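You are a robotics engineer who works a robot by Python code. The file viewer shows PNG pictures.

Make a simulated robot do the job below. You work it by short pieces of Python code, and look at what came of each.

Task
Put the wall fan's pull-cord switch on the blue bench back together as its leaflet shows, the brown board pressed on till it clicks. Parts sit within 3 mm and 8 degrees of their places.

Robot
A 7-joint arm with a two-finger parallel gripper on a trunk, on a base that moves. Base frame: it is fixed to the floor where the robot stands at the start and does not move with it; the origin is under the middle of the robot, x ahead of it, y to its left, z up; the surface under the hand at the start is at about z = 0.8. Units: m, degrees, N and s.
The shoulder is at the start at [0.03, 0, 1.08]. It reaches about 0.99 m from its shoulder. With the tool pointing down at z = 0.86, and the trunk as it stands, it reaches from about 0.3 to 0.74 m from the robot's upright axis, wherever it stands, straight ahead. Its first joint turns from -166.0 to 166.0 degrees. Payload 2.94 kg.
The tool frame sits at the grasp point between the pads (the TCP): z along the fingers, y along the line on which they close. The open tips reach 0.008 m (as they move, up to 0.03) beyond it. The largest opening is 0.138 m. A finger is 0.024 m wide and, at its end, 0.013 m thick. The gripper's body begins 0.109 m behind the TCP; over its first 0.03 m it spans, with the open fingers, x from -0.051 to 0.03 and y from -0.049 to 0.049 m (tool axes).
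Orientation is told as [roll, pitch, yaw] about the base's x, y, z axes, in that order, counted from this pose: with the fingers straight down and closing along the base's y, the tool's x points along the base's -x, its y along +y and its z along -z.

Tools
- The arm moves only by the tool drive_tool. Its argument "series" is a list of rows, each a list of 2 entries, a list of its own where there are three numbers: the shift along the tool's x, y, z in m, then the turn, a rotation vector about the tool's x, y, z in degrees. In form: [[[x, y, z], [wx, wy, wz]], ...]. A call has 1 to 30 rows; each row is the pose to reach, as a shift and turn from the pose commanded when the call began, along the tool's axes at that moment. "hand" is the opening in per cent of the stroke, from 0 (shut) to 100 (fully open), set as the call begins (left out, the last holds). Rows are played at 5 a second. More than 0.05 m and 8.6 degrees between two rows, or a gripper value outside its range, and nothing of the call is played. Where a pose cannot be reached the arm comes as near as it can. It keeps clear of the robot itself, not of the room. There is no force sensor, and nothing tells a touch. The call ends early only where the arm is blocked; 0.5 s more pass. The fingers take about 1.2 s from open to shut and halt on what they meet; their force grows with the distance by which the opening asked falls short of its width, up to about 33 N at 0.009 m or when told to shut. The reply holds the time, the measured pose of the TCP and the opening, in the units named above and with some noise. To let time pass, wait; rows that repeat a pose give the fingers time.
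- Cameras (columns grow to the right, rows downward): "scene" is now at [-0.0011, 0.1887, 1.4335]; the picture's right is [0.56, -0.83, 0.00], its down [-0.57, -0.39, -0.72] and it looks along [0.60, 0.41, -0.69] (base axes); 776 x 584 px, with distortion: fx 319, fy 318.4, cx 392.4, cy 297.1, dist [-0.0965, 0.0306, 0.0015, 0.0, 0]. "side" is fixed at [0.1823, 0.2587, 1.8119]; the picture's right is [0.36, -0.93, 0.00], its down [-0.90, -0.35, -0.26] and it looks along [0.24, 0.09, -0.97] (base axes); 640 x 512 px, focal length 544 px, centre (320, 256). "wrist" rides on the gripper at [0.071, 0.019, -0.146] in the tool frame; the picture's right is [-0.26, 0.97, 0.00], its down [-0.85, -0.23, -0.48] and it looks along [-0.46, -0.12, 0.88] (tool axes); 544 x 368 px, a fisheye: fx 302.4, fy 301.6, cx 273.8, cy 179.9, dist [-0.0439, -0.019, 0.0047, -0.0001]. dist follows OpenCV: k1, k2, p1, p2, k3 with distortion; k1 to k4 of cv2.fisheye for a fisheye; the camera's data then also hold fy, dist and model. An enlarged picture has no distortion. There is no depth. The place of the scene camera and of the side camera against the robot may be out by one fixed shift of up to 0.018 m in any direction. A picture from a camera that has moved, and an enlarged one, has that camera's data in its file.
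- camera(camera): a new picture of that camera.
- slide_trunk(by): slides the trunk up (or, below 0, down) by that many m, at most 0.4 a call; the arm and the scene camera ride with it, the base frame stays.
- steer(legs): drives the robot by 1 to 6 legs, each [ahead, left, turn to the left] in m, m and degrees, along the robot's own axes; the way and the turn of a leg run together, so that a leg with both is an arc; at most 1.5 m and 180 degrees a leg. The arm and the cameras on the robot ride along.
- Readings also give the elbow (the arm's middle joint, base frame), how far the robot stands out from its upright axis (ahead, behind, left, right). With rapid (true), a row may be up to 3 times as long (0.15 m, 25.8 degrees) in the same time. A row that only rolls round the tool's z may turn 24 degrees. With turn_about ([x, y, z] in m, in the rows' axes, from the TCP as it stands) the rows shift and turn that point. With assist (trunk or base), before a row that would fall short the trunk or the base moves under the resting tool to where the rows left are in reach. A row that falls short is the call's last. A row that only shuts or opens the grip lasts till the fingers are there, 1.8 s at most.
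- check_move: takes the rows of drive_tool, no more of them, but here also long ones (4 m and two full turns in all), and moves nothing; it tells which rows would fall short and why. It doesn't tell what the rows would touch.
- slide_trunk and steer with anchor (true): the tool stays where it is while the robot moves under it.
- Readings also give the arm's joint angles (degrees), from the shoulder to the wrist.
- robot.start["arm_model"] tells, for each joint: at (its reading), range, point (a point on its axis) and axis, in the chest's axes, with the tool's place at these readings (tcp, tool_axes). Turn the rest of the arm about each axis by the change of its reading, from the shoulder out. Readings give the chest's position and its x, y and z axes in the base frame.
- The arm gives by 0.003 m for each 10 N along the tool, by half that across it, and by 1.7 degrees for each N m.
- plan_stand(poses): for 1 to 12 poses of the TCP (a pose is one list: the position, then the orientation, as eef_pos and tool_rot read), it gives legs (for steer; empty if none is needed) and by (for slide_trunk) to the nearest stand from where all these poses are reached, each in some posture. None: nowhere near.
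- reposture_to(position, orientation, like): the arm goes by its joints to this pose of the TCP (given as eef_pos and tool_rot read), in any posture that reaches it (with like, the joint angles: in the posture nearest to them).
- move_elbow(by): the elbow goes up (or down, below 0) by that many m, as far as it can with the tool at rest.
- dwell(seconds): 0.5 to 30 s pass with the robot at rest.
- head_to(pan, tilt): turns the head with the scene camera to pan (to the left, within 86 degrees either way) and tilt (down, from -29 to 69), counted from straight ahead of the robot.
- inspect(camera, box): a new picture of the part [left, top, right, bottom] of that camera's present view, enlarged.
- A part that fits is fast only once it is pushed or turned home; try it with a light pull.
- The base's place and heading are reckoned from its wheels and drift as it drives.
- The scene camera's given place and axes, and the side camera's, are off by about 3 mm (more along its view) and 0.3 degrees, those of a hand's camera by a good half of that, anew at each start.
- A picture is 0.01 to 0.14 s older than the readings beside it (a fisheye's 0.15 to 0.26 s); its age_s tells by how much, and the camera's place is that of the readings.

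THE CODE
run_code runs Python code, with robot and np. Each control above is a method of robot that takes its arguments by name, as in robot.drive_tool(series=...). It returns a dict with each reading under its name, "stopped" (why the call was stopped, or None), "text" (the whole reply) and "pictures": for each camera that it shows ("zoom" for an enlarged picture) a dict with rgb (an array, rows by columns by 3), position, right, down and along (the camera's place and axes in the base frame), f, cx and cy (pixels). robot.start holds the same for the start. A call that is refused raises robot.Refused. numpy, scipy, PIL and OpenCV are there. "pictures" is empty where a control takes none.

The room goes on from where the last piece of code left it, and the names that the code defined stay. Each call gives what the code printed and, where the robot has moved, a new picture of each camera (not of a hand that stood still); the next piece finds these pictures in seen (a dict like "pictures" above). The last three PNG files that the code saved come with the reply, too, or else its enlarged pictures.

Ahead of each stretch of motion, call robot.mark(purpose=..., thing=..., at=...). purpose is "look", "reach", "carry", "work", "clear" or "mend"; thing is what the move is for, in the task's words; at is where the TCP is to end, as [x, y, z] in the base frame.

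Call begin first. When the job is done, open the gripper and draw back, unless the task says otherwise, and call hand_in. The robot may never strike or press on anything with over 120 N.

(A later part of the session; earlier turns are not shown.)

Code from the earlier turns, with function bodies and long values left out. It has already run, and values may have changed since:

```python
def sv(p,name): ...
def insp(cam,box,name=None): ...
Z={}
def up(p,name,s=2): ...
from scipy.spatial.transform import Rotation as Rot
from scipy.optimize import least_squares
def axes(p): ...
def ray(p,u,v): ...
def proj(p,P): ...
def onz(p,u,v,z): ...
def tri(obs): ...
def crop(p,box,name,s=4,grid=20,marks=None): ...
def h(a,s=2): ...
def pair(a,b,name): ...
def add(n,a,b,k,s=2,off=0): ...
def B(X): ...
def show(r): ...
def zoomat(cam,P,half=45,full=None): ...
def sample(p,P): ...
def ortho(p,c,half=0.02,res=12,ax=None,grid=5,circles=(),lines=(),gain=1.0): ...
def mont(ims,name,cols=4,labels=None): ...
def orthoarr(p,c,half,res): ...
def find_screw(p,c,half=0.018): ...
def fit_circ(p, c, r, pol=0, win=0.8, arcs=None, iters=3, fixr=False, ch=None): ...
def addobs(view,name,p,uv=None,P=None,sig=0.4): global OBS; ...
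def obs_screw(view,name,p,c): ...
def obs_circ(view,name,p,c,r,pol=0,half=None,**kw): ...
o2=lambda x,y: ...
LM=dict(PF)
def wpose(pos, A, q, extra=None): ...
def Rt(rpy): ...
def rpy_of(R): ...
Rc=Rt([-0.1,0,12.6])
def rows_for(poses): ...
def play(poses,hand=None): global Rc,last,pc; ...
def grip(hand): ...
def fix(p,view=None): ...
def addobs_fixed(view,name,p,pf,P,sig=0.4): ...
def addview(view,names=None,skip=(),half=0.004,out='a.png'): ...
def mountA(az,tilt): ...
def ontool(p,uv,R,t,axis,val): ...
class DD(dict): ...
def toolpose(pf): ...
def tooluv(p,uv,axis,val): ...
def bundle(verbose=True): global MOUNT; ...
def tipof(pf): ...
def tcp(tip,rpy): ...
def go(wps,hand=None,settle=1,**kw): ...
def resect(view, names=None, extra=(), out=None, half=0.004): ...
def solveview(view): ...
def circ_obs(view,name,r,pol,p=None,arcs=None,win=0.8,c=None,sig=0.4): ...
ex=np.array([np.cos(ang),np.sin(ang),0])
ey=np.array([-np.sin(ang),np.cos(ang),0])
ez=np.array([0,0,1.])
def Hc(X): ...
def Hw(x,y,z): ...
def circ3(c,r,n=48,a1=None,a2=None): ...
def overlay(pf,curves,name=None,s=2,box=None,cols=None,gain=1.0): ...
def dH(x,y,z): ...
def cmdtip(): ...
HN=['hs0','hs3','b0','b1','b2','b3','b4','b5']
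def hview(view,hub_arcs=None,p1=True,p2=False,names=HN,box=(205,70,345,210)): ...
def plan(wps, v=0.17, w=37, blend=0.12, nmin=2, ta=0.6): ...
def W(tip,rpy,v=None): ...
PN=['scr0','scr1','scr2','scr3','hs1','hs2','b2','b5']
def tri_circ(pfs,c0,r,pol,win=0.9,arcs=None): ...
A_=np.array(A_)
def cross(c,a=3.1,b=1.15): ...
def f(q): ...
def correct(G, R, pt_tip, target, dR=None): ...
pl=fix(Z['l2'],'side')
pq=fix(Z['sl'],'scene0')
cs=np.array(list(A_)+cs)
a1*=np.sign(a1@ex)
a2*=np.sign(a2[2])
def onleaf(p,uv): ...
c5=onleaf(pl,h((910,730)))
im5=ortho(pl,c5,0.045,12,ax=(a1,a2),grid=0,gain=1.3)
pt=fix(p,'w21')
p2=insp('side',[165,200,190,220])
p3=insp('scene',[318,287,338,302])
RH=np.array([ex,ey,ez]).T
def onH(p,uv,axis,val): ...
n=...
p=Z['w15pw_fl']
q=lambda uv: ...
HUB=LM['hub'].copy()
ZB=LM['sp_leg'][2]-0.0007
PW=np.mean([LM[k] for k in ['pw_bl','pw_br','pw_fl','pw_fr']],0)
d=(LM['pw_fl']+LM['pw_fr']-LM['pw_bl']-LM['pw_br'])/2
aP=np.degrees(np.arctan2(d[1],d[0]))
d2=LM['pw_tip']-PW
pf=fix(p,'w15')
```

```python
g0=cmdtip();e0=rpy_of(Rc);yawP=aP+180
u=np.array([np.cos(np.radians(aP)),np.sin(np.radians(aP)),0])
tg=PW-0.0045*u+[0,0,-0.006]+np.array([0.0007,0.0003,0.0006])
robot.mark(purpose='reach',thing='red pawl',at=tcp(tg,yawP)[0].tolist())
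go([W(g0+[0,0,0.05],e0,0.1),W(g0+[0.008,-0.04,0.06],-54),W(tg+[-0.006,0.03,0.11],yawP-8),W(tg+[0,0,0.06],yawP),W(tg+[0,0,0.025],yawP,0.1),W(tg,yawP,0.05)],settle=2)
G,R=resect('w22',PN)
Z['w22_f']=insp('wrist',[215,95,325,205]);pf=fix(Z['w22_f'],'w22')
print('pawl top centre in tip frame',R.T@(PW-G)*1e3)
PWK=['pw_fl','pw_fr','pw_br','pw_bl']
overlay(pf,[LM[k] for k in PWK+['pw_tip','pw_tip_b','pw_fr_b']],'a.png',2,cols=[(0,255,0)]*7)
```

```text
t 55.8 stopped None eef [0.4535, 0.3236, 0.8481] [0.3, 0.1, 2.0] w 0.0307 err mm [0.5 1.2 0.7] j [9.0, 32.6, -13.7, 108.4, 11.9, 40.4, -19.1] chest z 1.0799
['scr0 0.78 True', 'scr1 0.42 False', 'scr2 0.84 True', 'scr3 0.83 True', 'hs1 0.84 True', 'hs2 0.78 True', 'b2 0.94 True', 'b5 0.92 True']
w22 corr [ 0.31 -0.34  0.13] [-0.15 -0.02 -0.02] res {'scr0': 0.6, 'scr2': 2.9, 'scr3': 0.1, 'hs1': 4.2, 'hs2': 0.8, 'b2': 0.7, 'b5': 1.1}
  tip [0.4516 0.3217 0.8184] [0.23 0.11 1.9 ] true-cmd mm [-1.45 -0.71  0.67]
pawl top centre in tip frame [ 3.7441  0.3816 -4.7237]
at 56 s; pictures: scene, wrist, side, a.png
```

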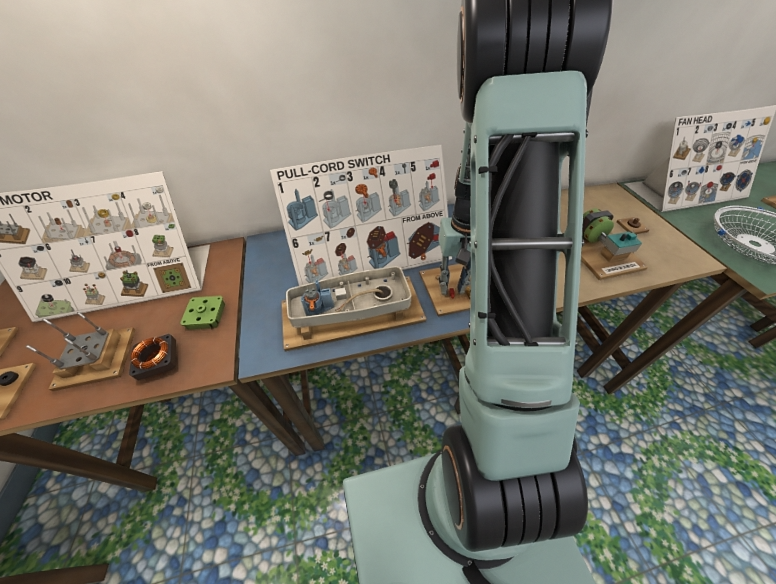

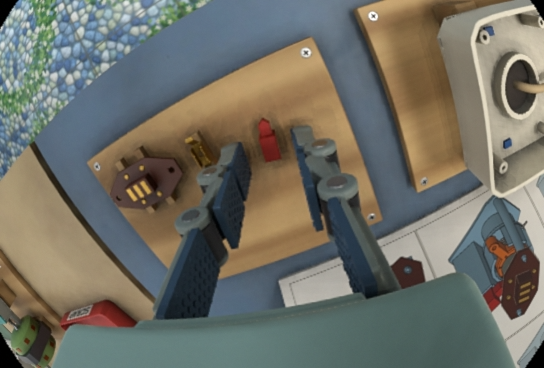

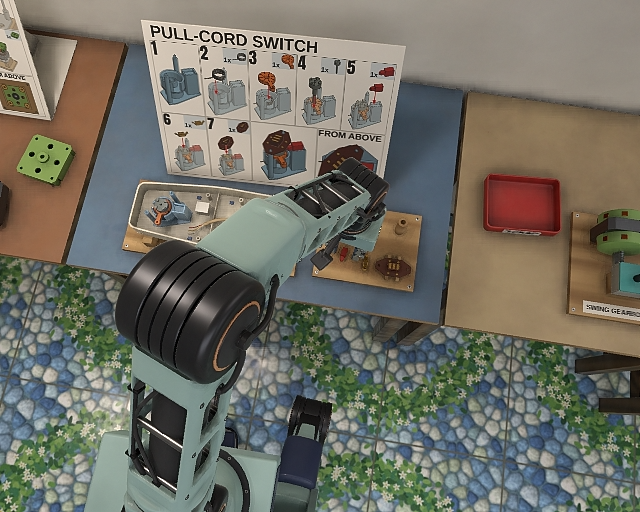

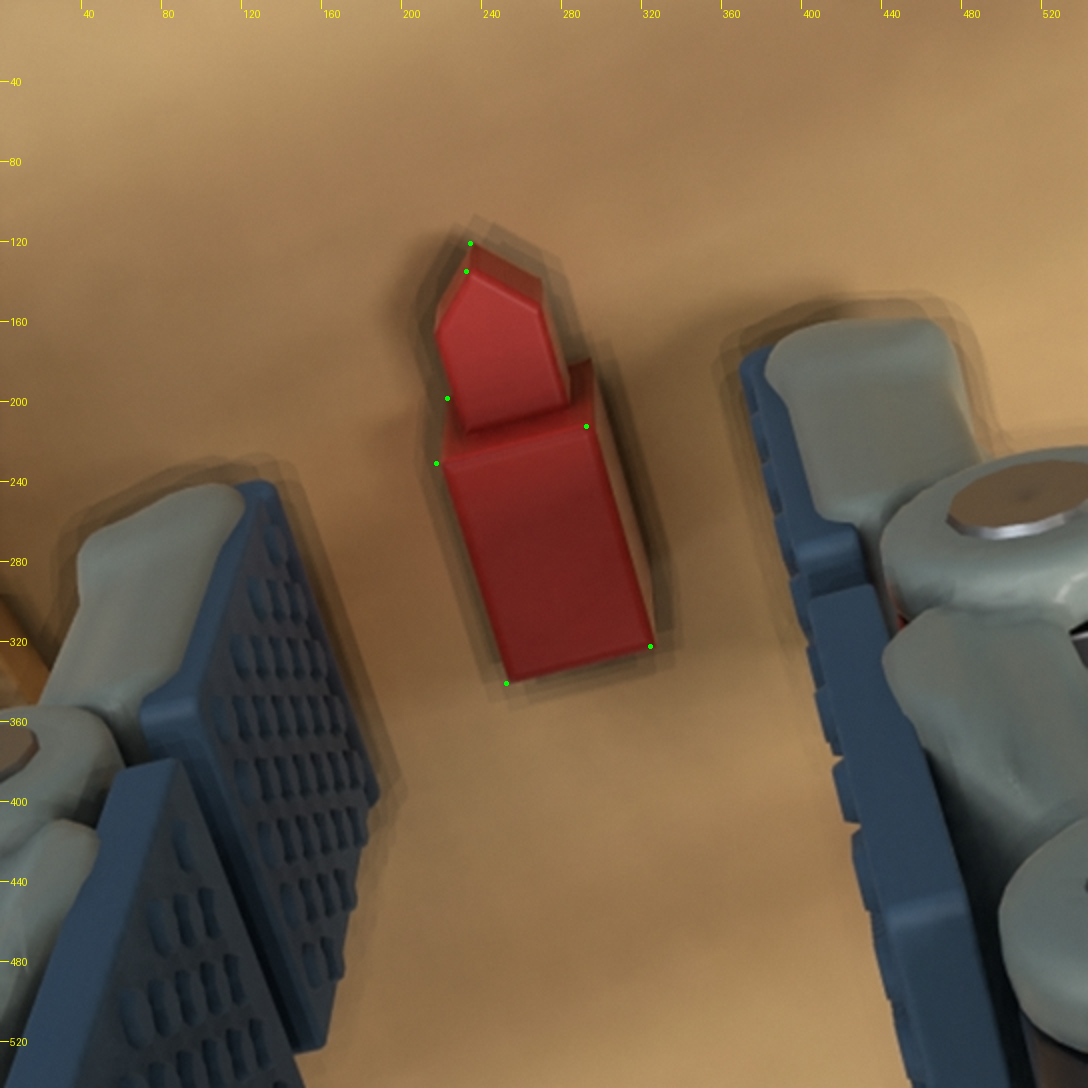

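```python
for k,uv in [('pw_fl',(590,424)),('pw_fr',(441,462)),('pw_bl',(655,646)),('pw_br',(510,683)),('pw_tip',(469,269))]: addobs('w22',k,Z['w22_f'],h(uv),sig=0.8)
r=grip(3.5)
G,R=resect('w23',PN)
Z['w23_f']=insp('wrist',[240,110,300,170]);pf=fix(Z['w23_f'],'w23')
overlay(pf,[LM[k] for k in PWK+['pw_tip','pw_tip_b','pw_fr_b']],'a.png',2,cols=[(0,255,0)]*7,gain=1.4)
```

```text
t 56.6 stopped None eef [0.4536, 0.3236, 0.8482] [0.0, 0.2, 2.0] w 0.01 err mm [0.6 1.2 0.8] j [8.7, 32.6, -13.9, 108.5, 11.6, 40.4, -18.8] chest z 1.0799
['scr0 0.78 True', 'scr1 0.16 False', 'scr2 0.84 True', 'scr3 0.82 True', 'hs1 0.84 True', 'hs2 0.78 True', 'b2 0.94 True', 'b5 0.92 True']
w23 corr [ 0.43 -0.52 -0.04] [-0.09 -0.01 -0.01] res {'scr0': 0.5, 'scr2': 3.2, 'scr3': 0.3, 'hs1': 3.9, 'hs2': 0.4, 'b2': 0.5, 'b5': 1.1}
  tip [0.4516 0.3214 0.8187] [-0.1   0.11  1.95] true-cmd mm [-1.48 -1.02  1.01]
at 57 s; pictures: scene, wrist, side, a.png
```

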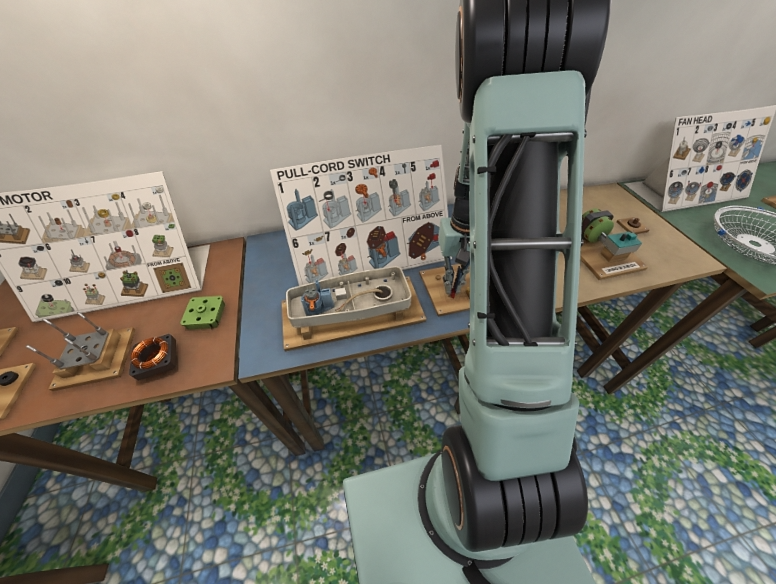

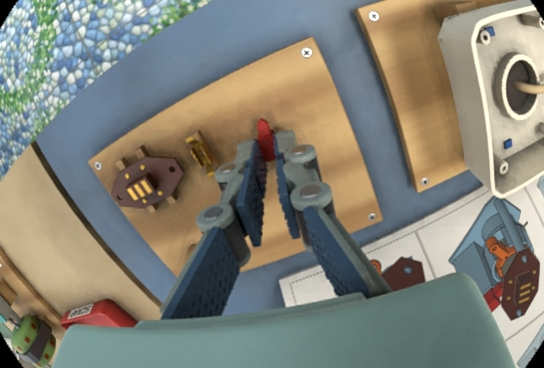

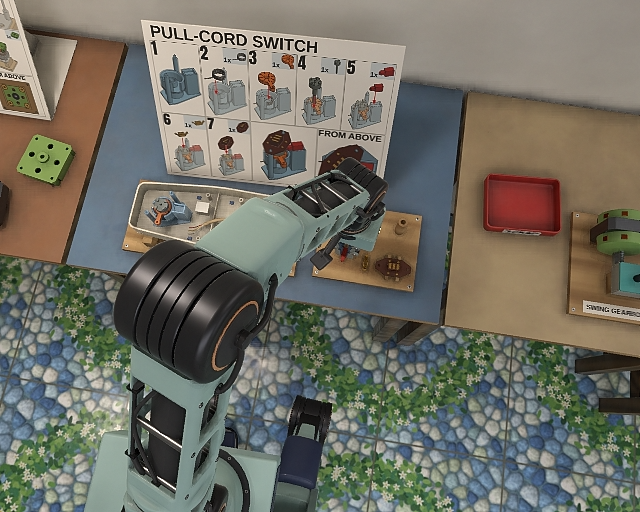

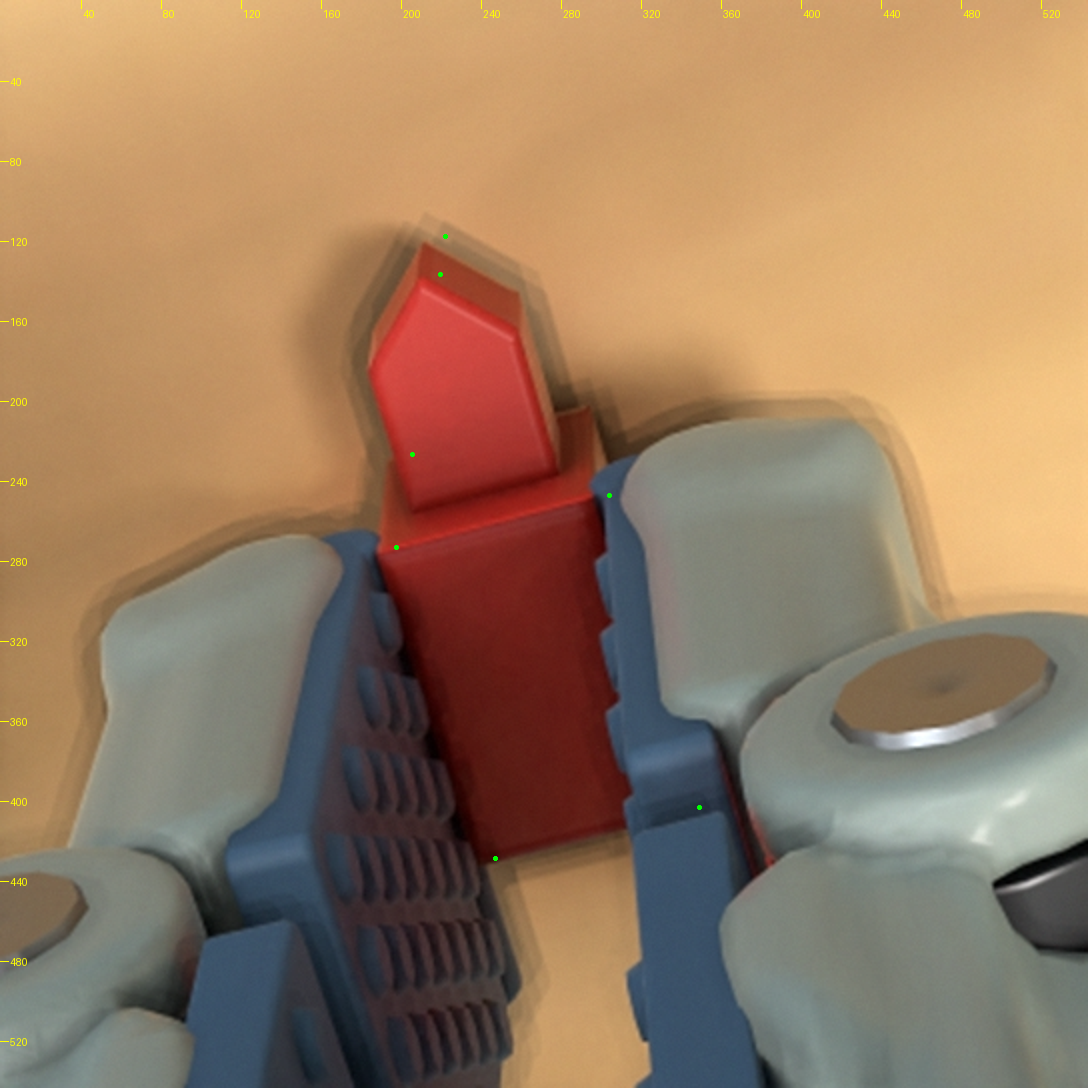

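```python
SD=bundle(False);HUB=LM['hub'].copy();ZB=LM['sp_leg'][2]-0.0007
pf=fix(Z['w23_f'],'w23');G,R=tipof(pf)
zt=np.mean([LM[k][2] for k in PWK]);print(zt-ZB,LM['pw_tip'][2]-ZB,LM['scr2'][2]-ZB)
PM={'fr':((8,-5,13),(379,552)),'fl':((8,5,13),(594,497)),'br':((-8,-5,13),(480,863)),'tt':((18.45,0,9.5),(418,278)),'tb':((18.45,0,3.5),(424,243)),'flb':((8,5,0),(588,406))}
def pawlpose(q):
    # tip frame: x nose, y, z down
    Rq=Rot.from_rotvec(np.radians(q[3:])).as_matrix()
    return lambda X: q[:3]/1e3+Rq@(np.array(X,float)*[1,1,-1])/1e3
z0=(G[2]-(zt-0.013))*1e3
def f(q):
    T=pawlpose(q);return np.r_[np.concatenate([proj(pf,G+R@T(X))-h(uv) for X,uv in PM.values()]),(q[2]-z0)/0.1,q[3]/1,q[4]/0.5]
s=least_squares(f,[3.7,0,z0,0,0,0]);print(s.x,s.fun.round(1));PQ=s.x;PT=pawlpose(PQ)
yaw=-77.72+PQ[5]
g0=cmdtip()
tg=Hw(31.65,0,18.5)-Rt([0,0,yaw])@PT((0,0,0))+np.array([0.0008,0.0003,0.0003]);print(Hc(tg))
robot.mark(purpose='carry',thing='red pawl',at=tcp(tg-[0,0,0.0098],yaw)[0].tolist())
go([W(g0+[0,0,0.04],yawP,0.1),W(g0+[-0.005,0.03,0.11],yawP-8),W(tg+dH(35,0,36),yaw+8),W(tg+dH(3,0,28),yaw,0.12),W(tg,yaw,0.05)],settle=2)
pf,G,R=hview('w24',p1=True,names=HN,box=(225,85,315,175))
def pawlcurves(G,R):
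    T=lambda X:G+R@PT(X)
    return [np.array([T(X) for X in [(8,-5,z),(8,5,z),(-8,5,z),(-8,-5,z),(8,-5,z)]]) for z in (0,13)]+[np.array([T((18.45,0,9.5)),T((18.45,0,3.5))])]
print('bottom centre',Hc(G+R@PT((0,0,0))),'nose',Hc(G+R@PT((18.45,0,3.5))))
pocket=np.array([Hw(x,y,12.1) for x,y in [(23,-5.3),(23,5.3),(40.3,5.3),(40.3,-5.3),(23,-5.3)]])
overlay(pf,pawlcurves(G,R)+[pocket],'a.png',2,gain=1.3,cols=[(0,255,0)]*3+[(255,0,255)])
Z['s24']=insp('side',[148,186,198,226]);Z['sc24']=insp('scene',[300,275,345,310])
mont([overlay(fix(Z['s24'],'side'),pawlcurves(G,R),None,1,gain=1.3),overlay(fix(Z['sc24'],'scene1'),pawlcurves(G,R),None,1,gain=1.3)],'c.png',2)
```

```text
0.013689125856179651 0.009846533234172838 0.0008374574677721958
[ 3.5673 -0.2783  8.6688  0.9399 -0.5147 -0.3484] [-0.3  0.3 -0.4 -1.2 -0.7  0.9  1.1  1.6 -0.4  0.1  0.6 -1.7  0.   0.9 -1. ]
[35.1   1.1  27.47]
t 61.3 stopped None eef [0.3989, 0.6173, 0.9322] [0.0, 0.2, -78.0] w 0.01 err mm [ 0.1  0.1 -0.4] j [-36.0, 25.6, -23.6, 104.5, 12.8, 52.5, 97.1] chest z 1.0797
['hs0 0.85 True', 'b0 0.93 True', 'b1 0.94 True', 'b2 0.30 False', 'b3 0.37 False', 'b4 0.33 False', 'b5 0.92 True']
w24 corr [ 0.88  0.41 -0.49] [-0.04 -0.05 -0.02] res {'hs0': 0.3, 'b0': 0.2, 'b1': 0.5, 'b5': 0.7}
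  tip [0.3977 0.6164 0.9028] [  0.11   0.12 -77.94] true-cmd mm [-1.12 -0.74 -0.1 ]
w24 p1sh off [-0.01 -0.07  0.  ] r 4.00 e 0.038
w24 corr [ 0.88  0.53 -0.52] [-0.07 -0.05 -0.02] res {'hs0': 0.5, 'b0': 0.2, 'b1': 0.5, 'b5': 0.6, 'p1sh': 0.3}
  tip [0.3977 0.6165 0.9028] [  0.1    0.1  -77.94] true-cmd mm [-1.12 -0.69 -0.1 ]
tip H [35.53 -0.14 27.37] cmd H [35.1   1.1  27.47]
bottom centre [31.94 -0.39 18.71] nose [13.47 -0.38 22.07]
at 61 s; pictures: scene, wrist, side, b.png, a.png, c.png
```

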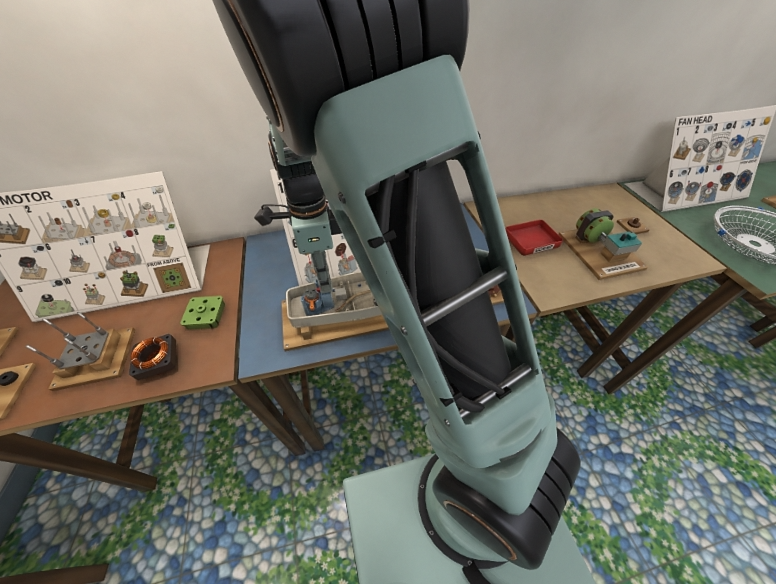

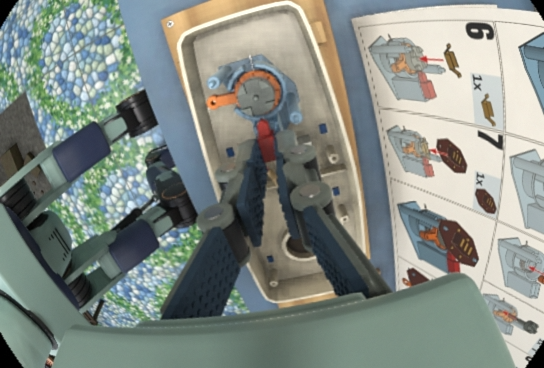

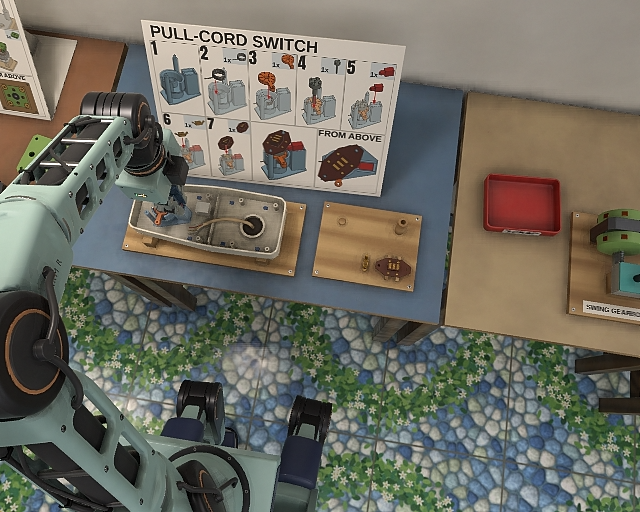

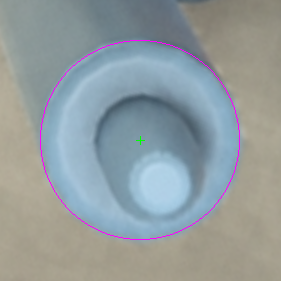

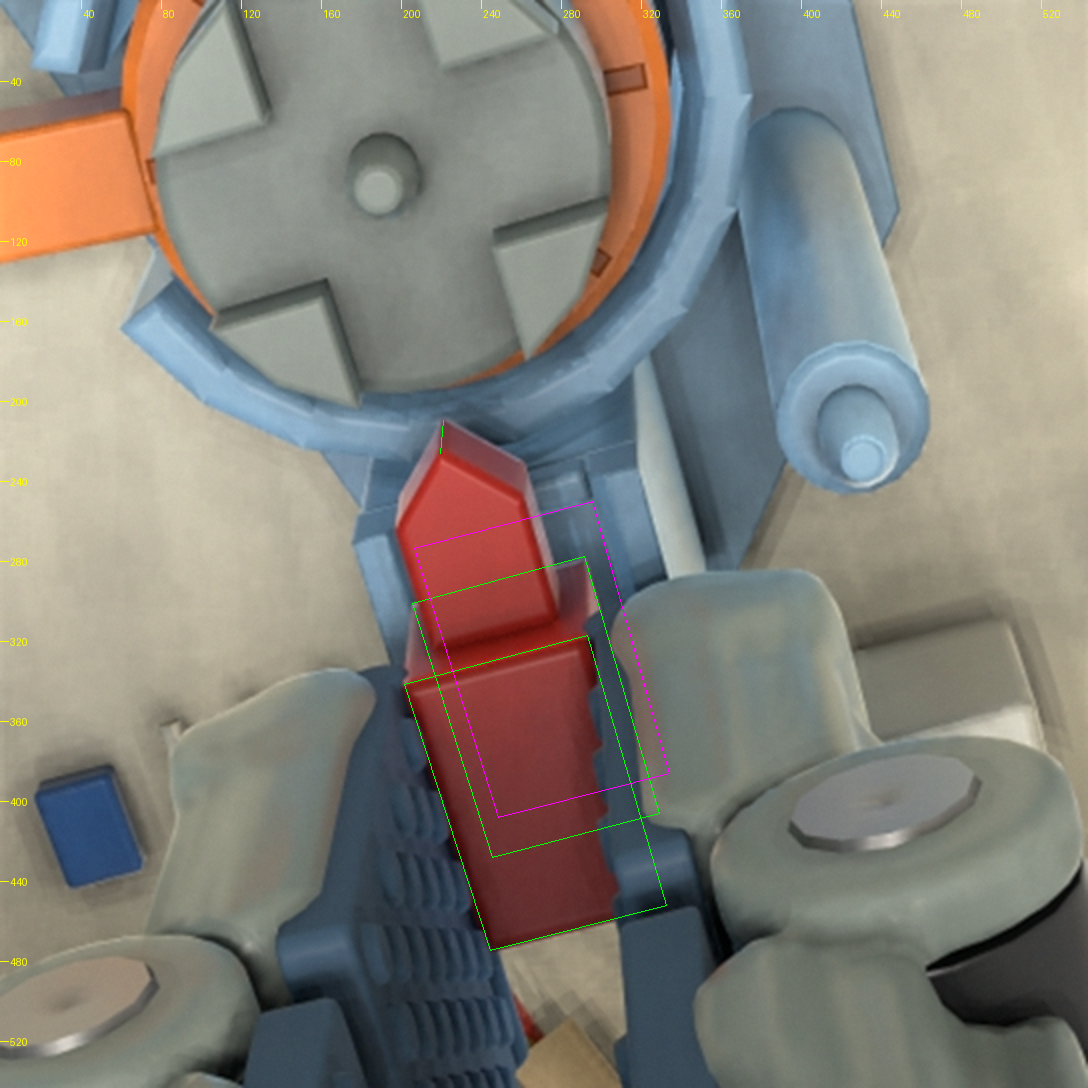

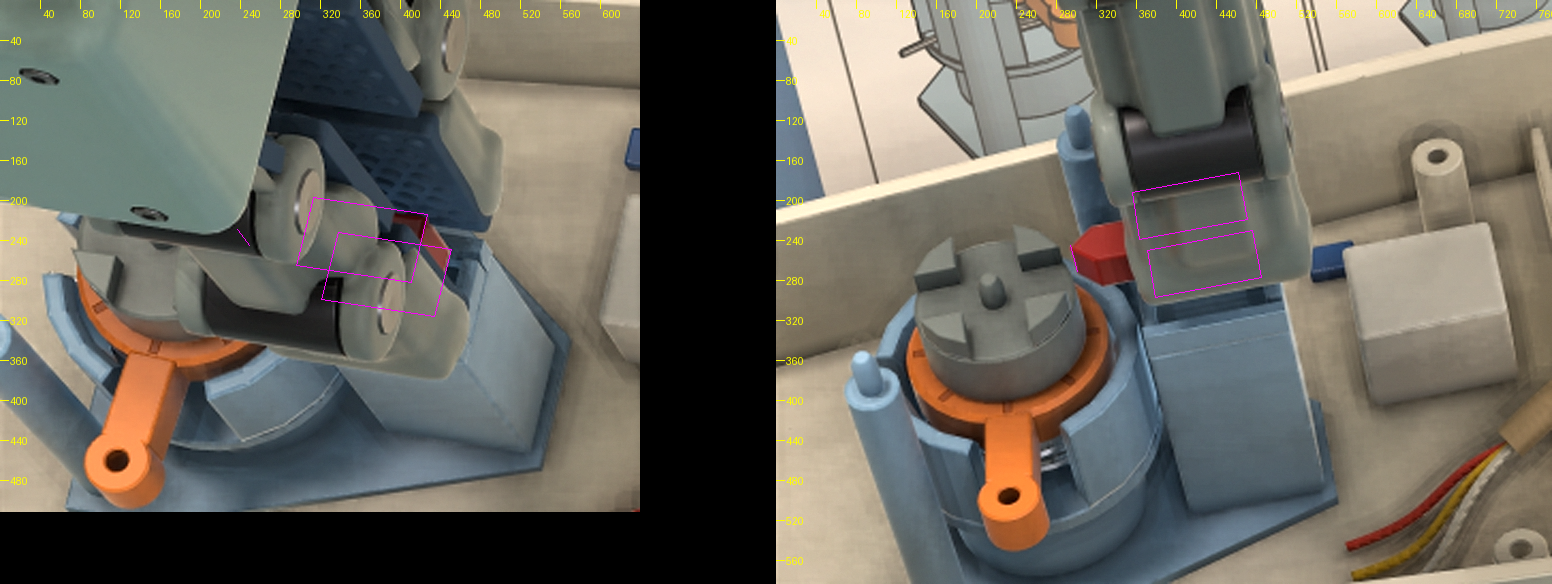

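```python
pq=fix(Z['sc24'],'scene1')
RL={}
for n,a,b in [('pin',(378,187),(990-776,279)),('l_-x-y',(264,117),(965-776,308)),('l_-x+y',(444,69),(952-776,264)),('l_+x-y',(324,296),(1027-776,298)),('l_+x+y',(495,246),(1012-776,254))]:
    X,e=tri([(pf,*h(a)),(pq,*b)]);RL[n]=onz(pf,*h(a),HUB[2]+(0.0238 if n=='pin' else 0.0226));print(n,Hc(X),e,Hc(RL[n]))
g0=cmdtip();e1=rpy_of(Rc)
go([W(g0+dH(-0.25,0.35,-4.0),e1,0.012)],settle=2)
pf,G,R=hview('w25',p1=True,p2=True,names=HN,box=(225,85,315,175))
print('bottom centre',Hc(G+R@PT((0,0,0))),'nose',Hc(G+R@PT((18.45,0,3.5))))
overlay(pf,pawlcurves(G,R)+[pocket],'a.png',2,gain=1.3,cols=[(0,255,0)]*3+[(255,0,255)])
```

```text
pin [ 0.6   0.1  23.34] [0.13, 0.13] [ 0.38  0.11 23.8 ]
l_-x-y [-3.9  -4.46 22.86] [0.47, 0.47] [-4.31 -4.61 22.6 ]
l_-x+y [-4.41  4.94 23.04] [0.18, 0.18] [-4.16  4.95 22.6 ]
l_+x-y [ 5.49 -4.37 22.54] [0.2, 0.2] [ 5.28 -4.42 22.6 ]
l_+x+y [ 4.7   4.88 22.99] [0.38, 0.38] [ 5.16  4.96 22.6 ]
t 62.6 stopped None eef [0.3988, 0.6174, 0.929] [0.1, 0.2, -78.0] w 0.01 err mm [-0.3 -0.1  0.4] j [-35.9, 26.1, -23.4, 104.4, 13.0, 52.1, 97.1] chest z 1.0798
['hs0 0.85 True', 'b0 0.92 True', 'b1 0.94 True', 'b2 0.30 False', 'b3 0.35 False', 'b4 0.40 False', 'b5 0.92 True']
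w25 corr [-0.33 -0.45  0.73] [-0.08 -0.03 -0.04] res {'hs0': 0.1, 'b0': 0.3, 'b1': 0.4, 'b5': 0.1}
  tip [0.3981 0.6176 0.8995] [  0.15   0.12 -77.95] true-cmd mm [-1.    0.11  0.61]
w25 p1sh off [-0.  0.  0.] r 4.00 e 0.038
w25 p2sh off [ 0.03 -0.21  0.  ] r 4.00 e 0.055
w25 corr [-0.37 -0.28  0.63] [-0.11 -0.03 -0.04] res {'hs0': 0.4, 'b0': 0.6, 'b1': 0.7, 'b5': 0.2, 'p1sh': 1.3, 'p2sh': 2.3}
  tip [0.3981 0.6177 0.8994] [  0.14   0.09 -77.94] true-cmd mm [-1.02  0.17  0.56]
tip H [34.47  0.49 24.03] cmd H [34.85  1.45 23.47]
bottom centre [30.89  0.25 15.36] nose [12.41  0.26 18.72]
at 63 s; pictures: scene, wrist, side, b.png, a.png
```

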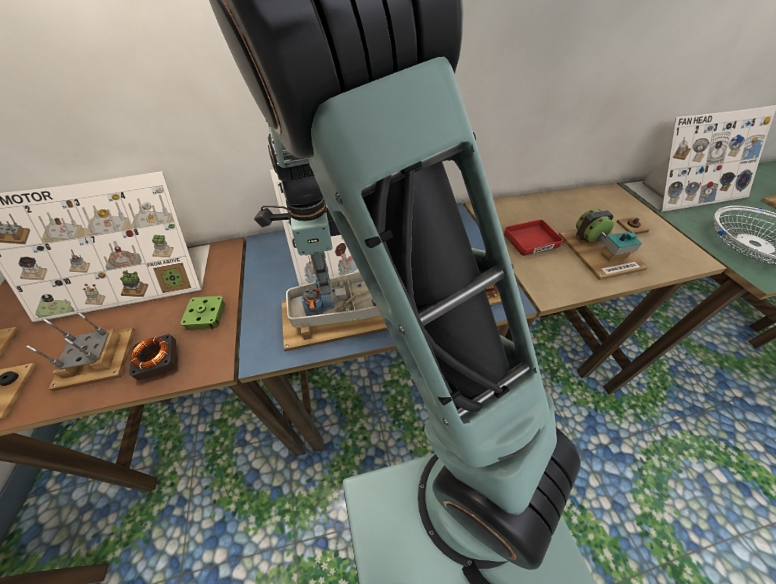

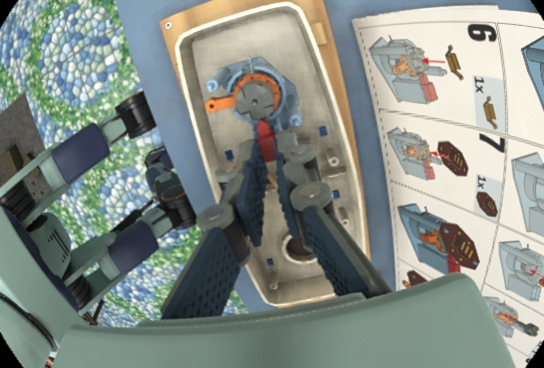

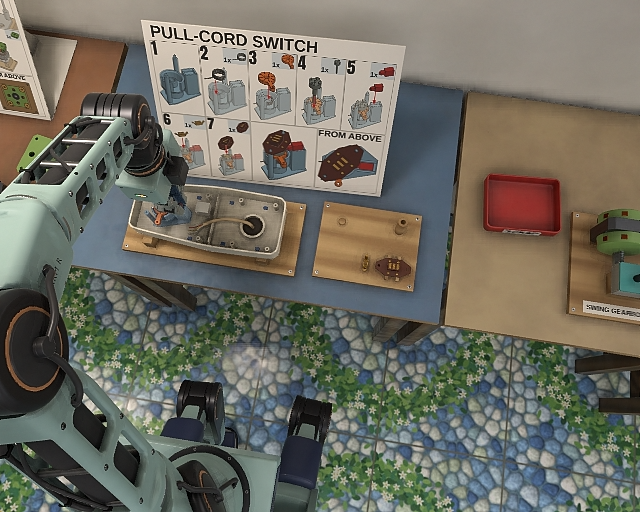

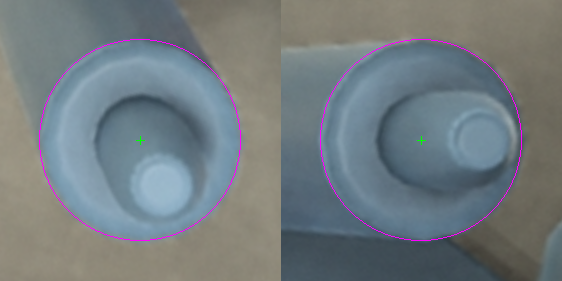

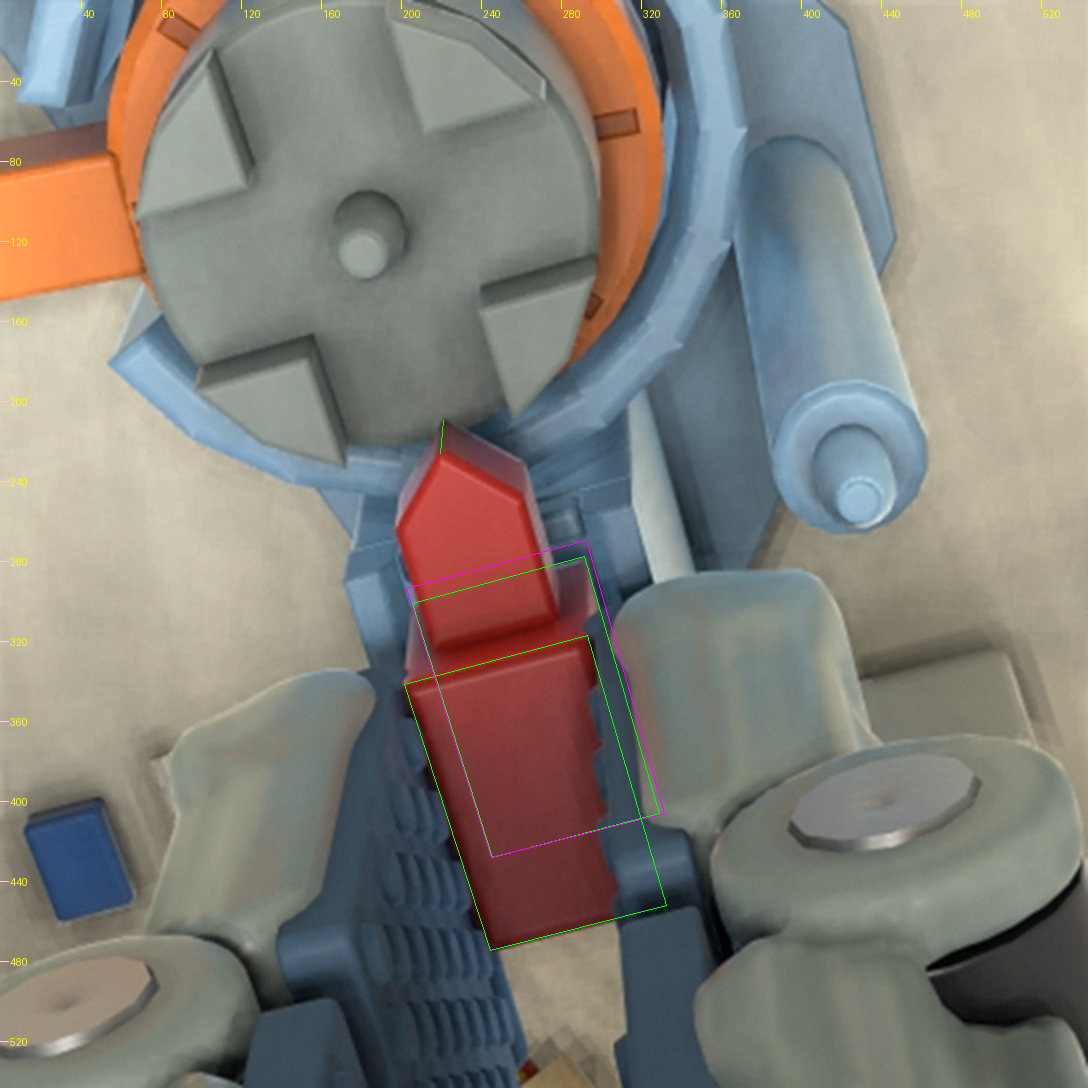

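```python
g0=cmdtip();e1=rpy_of(Rc)
go([W(g0+dH(0.3,-0.05,-2.6),e1,0.008)],settle=2)
pf,G,R=hview('w26',p1=True,p2=True,names=HN,box=(225,85,315,175))
print('bottom centre',Hc(G+R@PT((0,0,0))),'nose',Hc(G+R@PT((18.45,0,3.5))))
overlay(pf,pawlcurves(G,R)+[pocket],'a.png',2,gain=1.3,cols=[(0,255,0)]*3+[(255,0,255)])
```

```text
t 63.9 stopped None eef [0.4002, 0.6176, 0.9282] [0.1, 0.5, -78.0] w 0.01 err mm [1.1 0.4 2.2] j [-35.7, 26.0, -23.4, 104.5, 13.2, 51.9, 96.7] chest z 1.0798
['hs0 0.85 True', 'b0 0.92 True', 'b1 0.89 True', 'b2 0.30 False', 'b3 0.39 False', 'b4 0.36 False', 'b5 0.91 True']
w26 corr [ 0.21  0.87 -0.48] [ 0.05 -0.06 -0.04] res {'hs0': 0.2, 'b0': 0.3, 'b1': 0.8, 'b5': 0.7}
  tip [0.3988 0.6173 0.899 ] [  0.17   0.37 -77.95] true-cmd mm [-0.35  0.09  2.68]
w26 p1sh off [ 0.08 -0.13  0.  ] r 4.00 e 0.037
w26 p2sh off [ 0.09 -0.28  0.  ] r 4.00 e 0.050
w26 corr [-0.01  1.23 -0.58] [-0.02 -0.1  -0.02] res {'hs0': 0.3, 'b0': 1.1, 'b1': 0.8, 'b5': 1.1, 'p1sh': 0.6, 'p2sh': 2.0}
  tip [0.3987 0.6174 0.8989] [  0.2    0.29 -77.93] true-cmd mm [-0.42  0.24  2.67]
tip H [34.82  1.04 23.54] cmd H [35.15  1.4  20.87]
bottom centre [31.21  0.81 14.89] nose [12.75  0.81 18.32]
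at 64 s; pictures: scene, wrist, side, b.png, a.png
```

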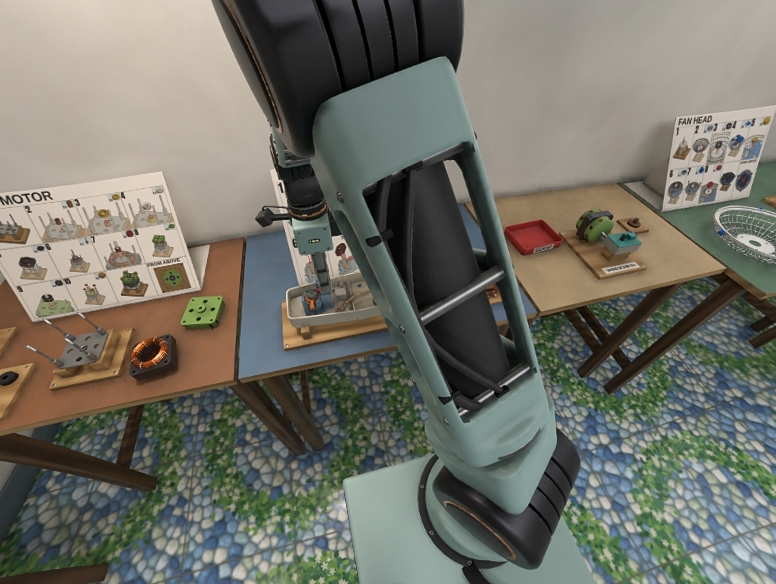

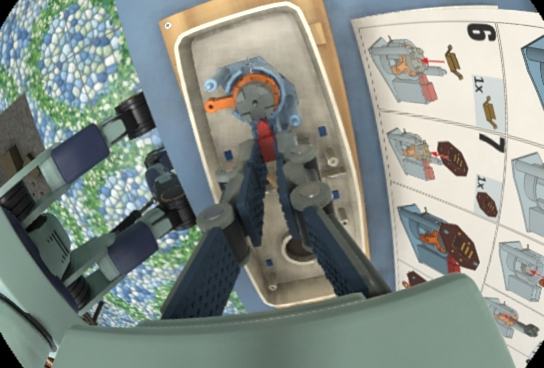

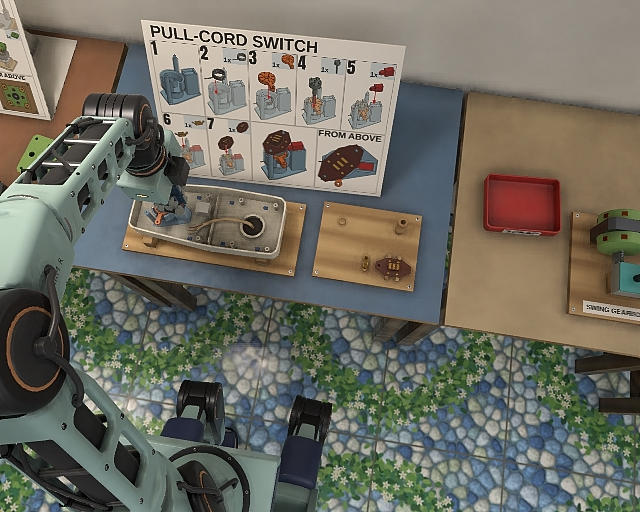

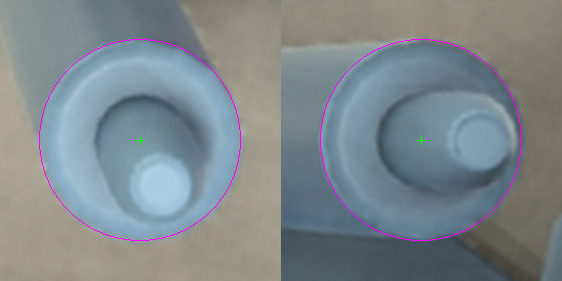

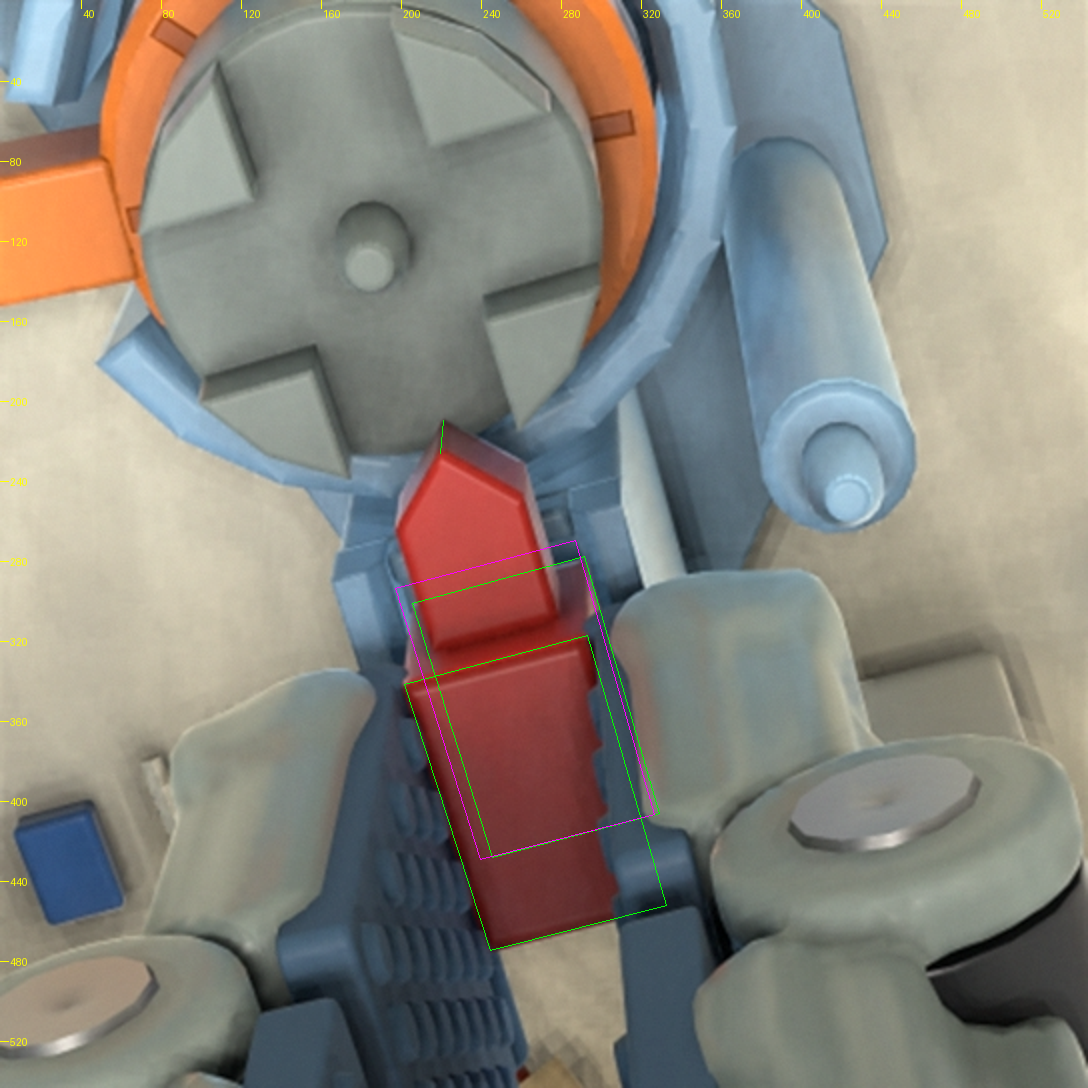

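```python
g0=cmdtip();e1=rpy_of(Rc)
robot.mark(purpose='mend',thing='red pawl',at=tcp(g0+dH(0.8,-0.3,-3.3),e1)[0].tolist())
go([W(g0+dH(0.2,0,4.6),e1,0.012),W(g0+dH(1.3,-0.3,4.6),e1,0.005),W(g0+dH(1.3,-0.3,2.8),e1,0.006)],settle=2)
pf,G,R=hview('w27',p1=True,p2=True,names=HN,box=(225,85,315,175))
print('bottom centre',Hc(G+R@PT((0,0,0))),'nose',Hc(G+R@PT((18.45,0,3.5))))
overlay(pf,pawlcurves(G,R)+[pocket,circ3(Hw(0.4,0.2,19.4),12)],'a.png',2,gain=1.3,cols=[(0,255,0)]*3+[(255,0,255)]*2)
Z['s27']=insp('side',[148,186,198,226]);Z['sc27']=insp('scene',[305,282,335,305])
mont([overlay(fix(Z['s27'],'side'),pawlcurves(G,R),None,1,gain=1.3),overlay(fix(Z['sc27'],'scene1'),pawlcurves(G,R),None,1,gain=1.3)],'c.png',2)
```

```text
t 66.0 stopped None eef [0.3981, 0.6153, 0.9282] [0.0, 0.2, -77.8] w 0.01 err mm [-1.  -0.6 -0.6] j [-35.8, 26.0, -23.5, 104.7, 13.0, 51.9, 96.9] chest z 1.0797
['hs0 0.85 True', 'b0 0.92 True', 'b1 0.94 True', 'b2 0.31 False', 'b3 0.38 False', 'b4 0.33 False', 'b5 0.92 True']
w27 corr [-0.39 -0.05 -2.01] [ 0.02 -0.    0.03] res {'hs0': 0.3, 'b0': 0.3, 'b1': 0.4, 'b5': 0.4}
  tip [0.398  0.6163 0.8986] [  0.08   0.12 -77.95] true-cmd mm [-1.07  0.39 -0.51]
w27 p1sh off [ 0.04 -0.11  0.  ] r 4.00 e 0.038
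w27 p2sh off [ 0.01 -0.23  0.  ] r 4.00 e 0.043
w27 corr [-0.46  0.25 -2.09] [-0.04 -0.01  0.04] res {'hs0': 0.5, 'b0': 0.8, 'b1': 0.6, 'b5': 0.9, 'p1sh': 0.6, 'p2sh': 1.7}
  tip [0.398  0.6164 0.8986] [  0.07   0.06 -77.94] true-cmd mm [-1.1   0.52 -0.51]
tip H [35.71  0.14 23.16] cmd H [36.45  1.1  23.67]
bottom centre [32.13 -0.11 14.49] nose [13.65 -0.1  17.85]
at 66 s; pictures: scene, wrist, side, b.png, a.png, c.png
```

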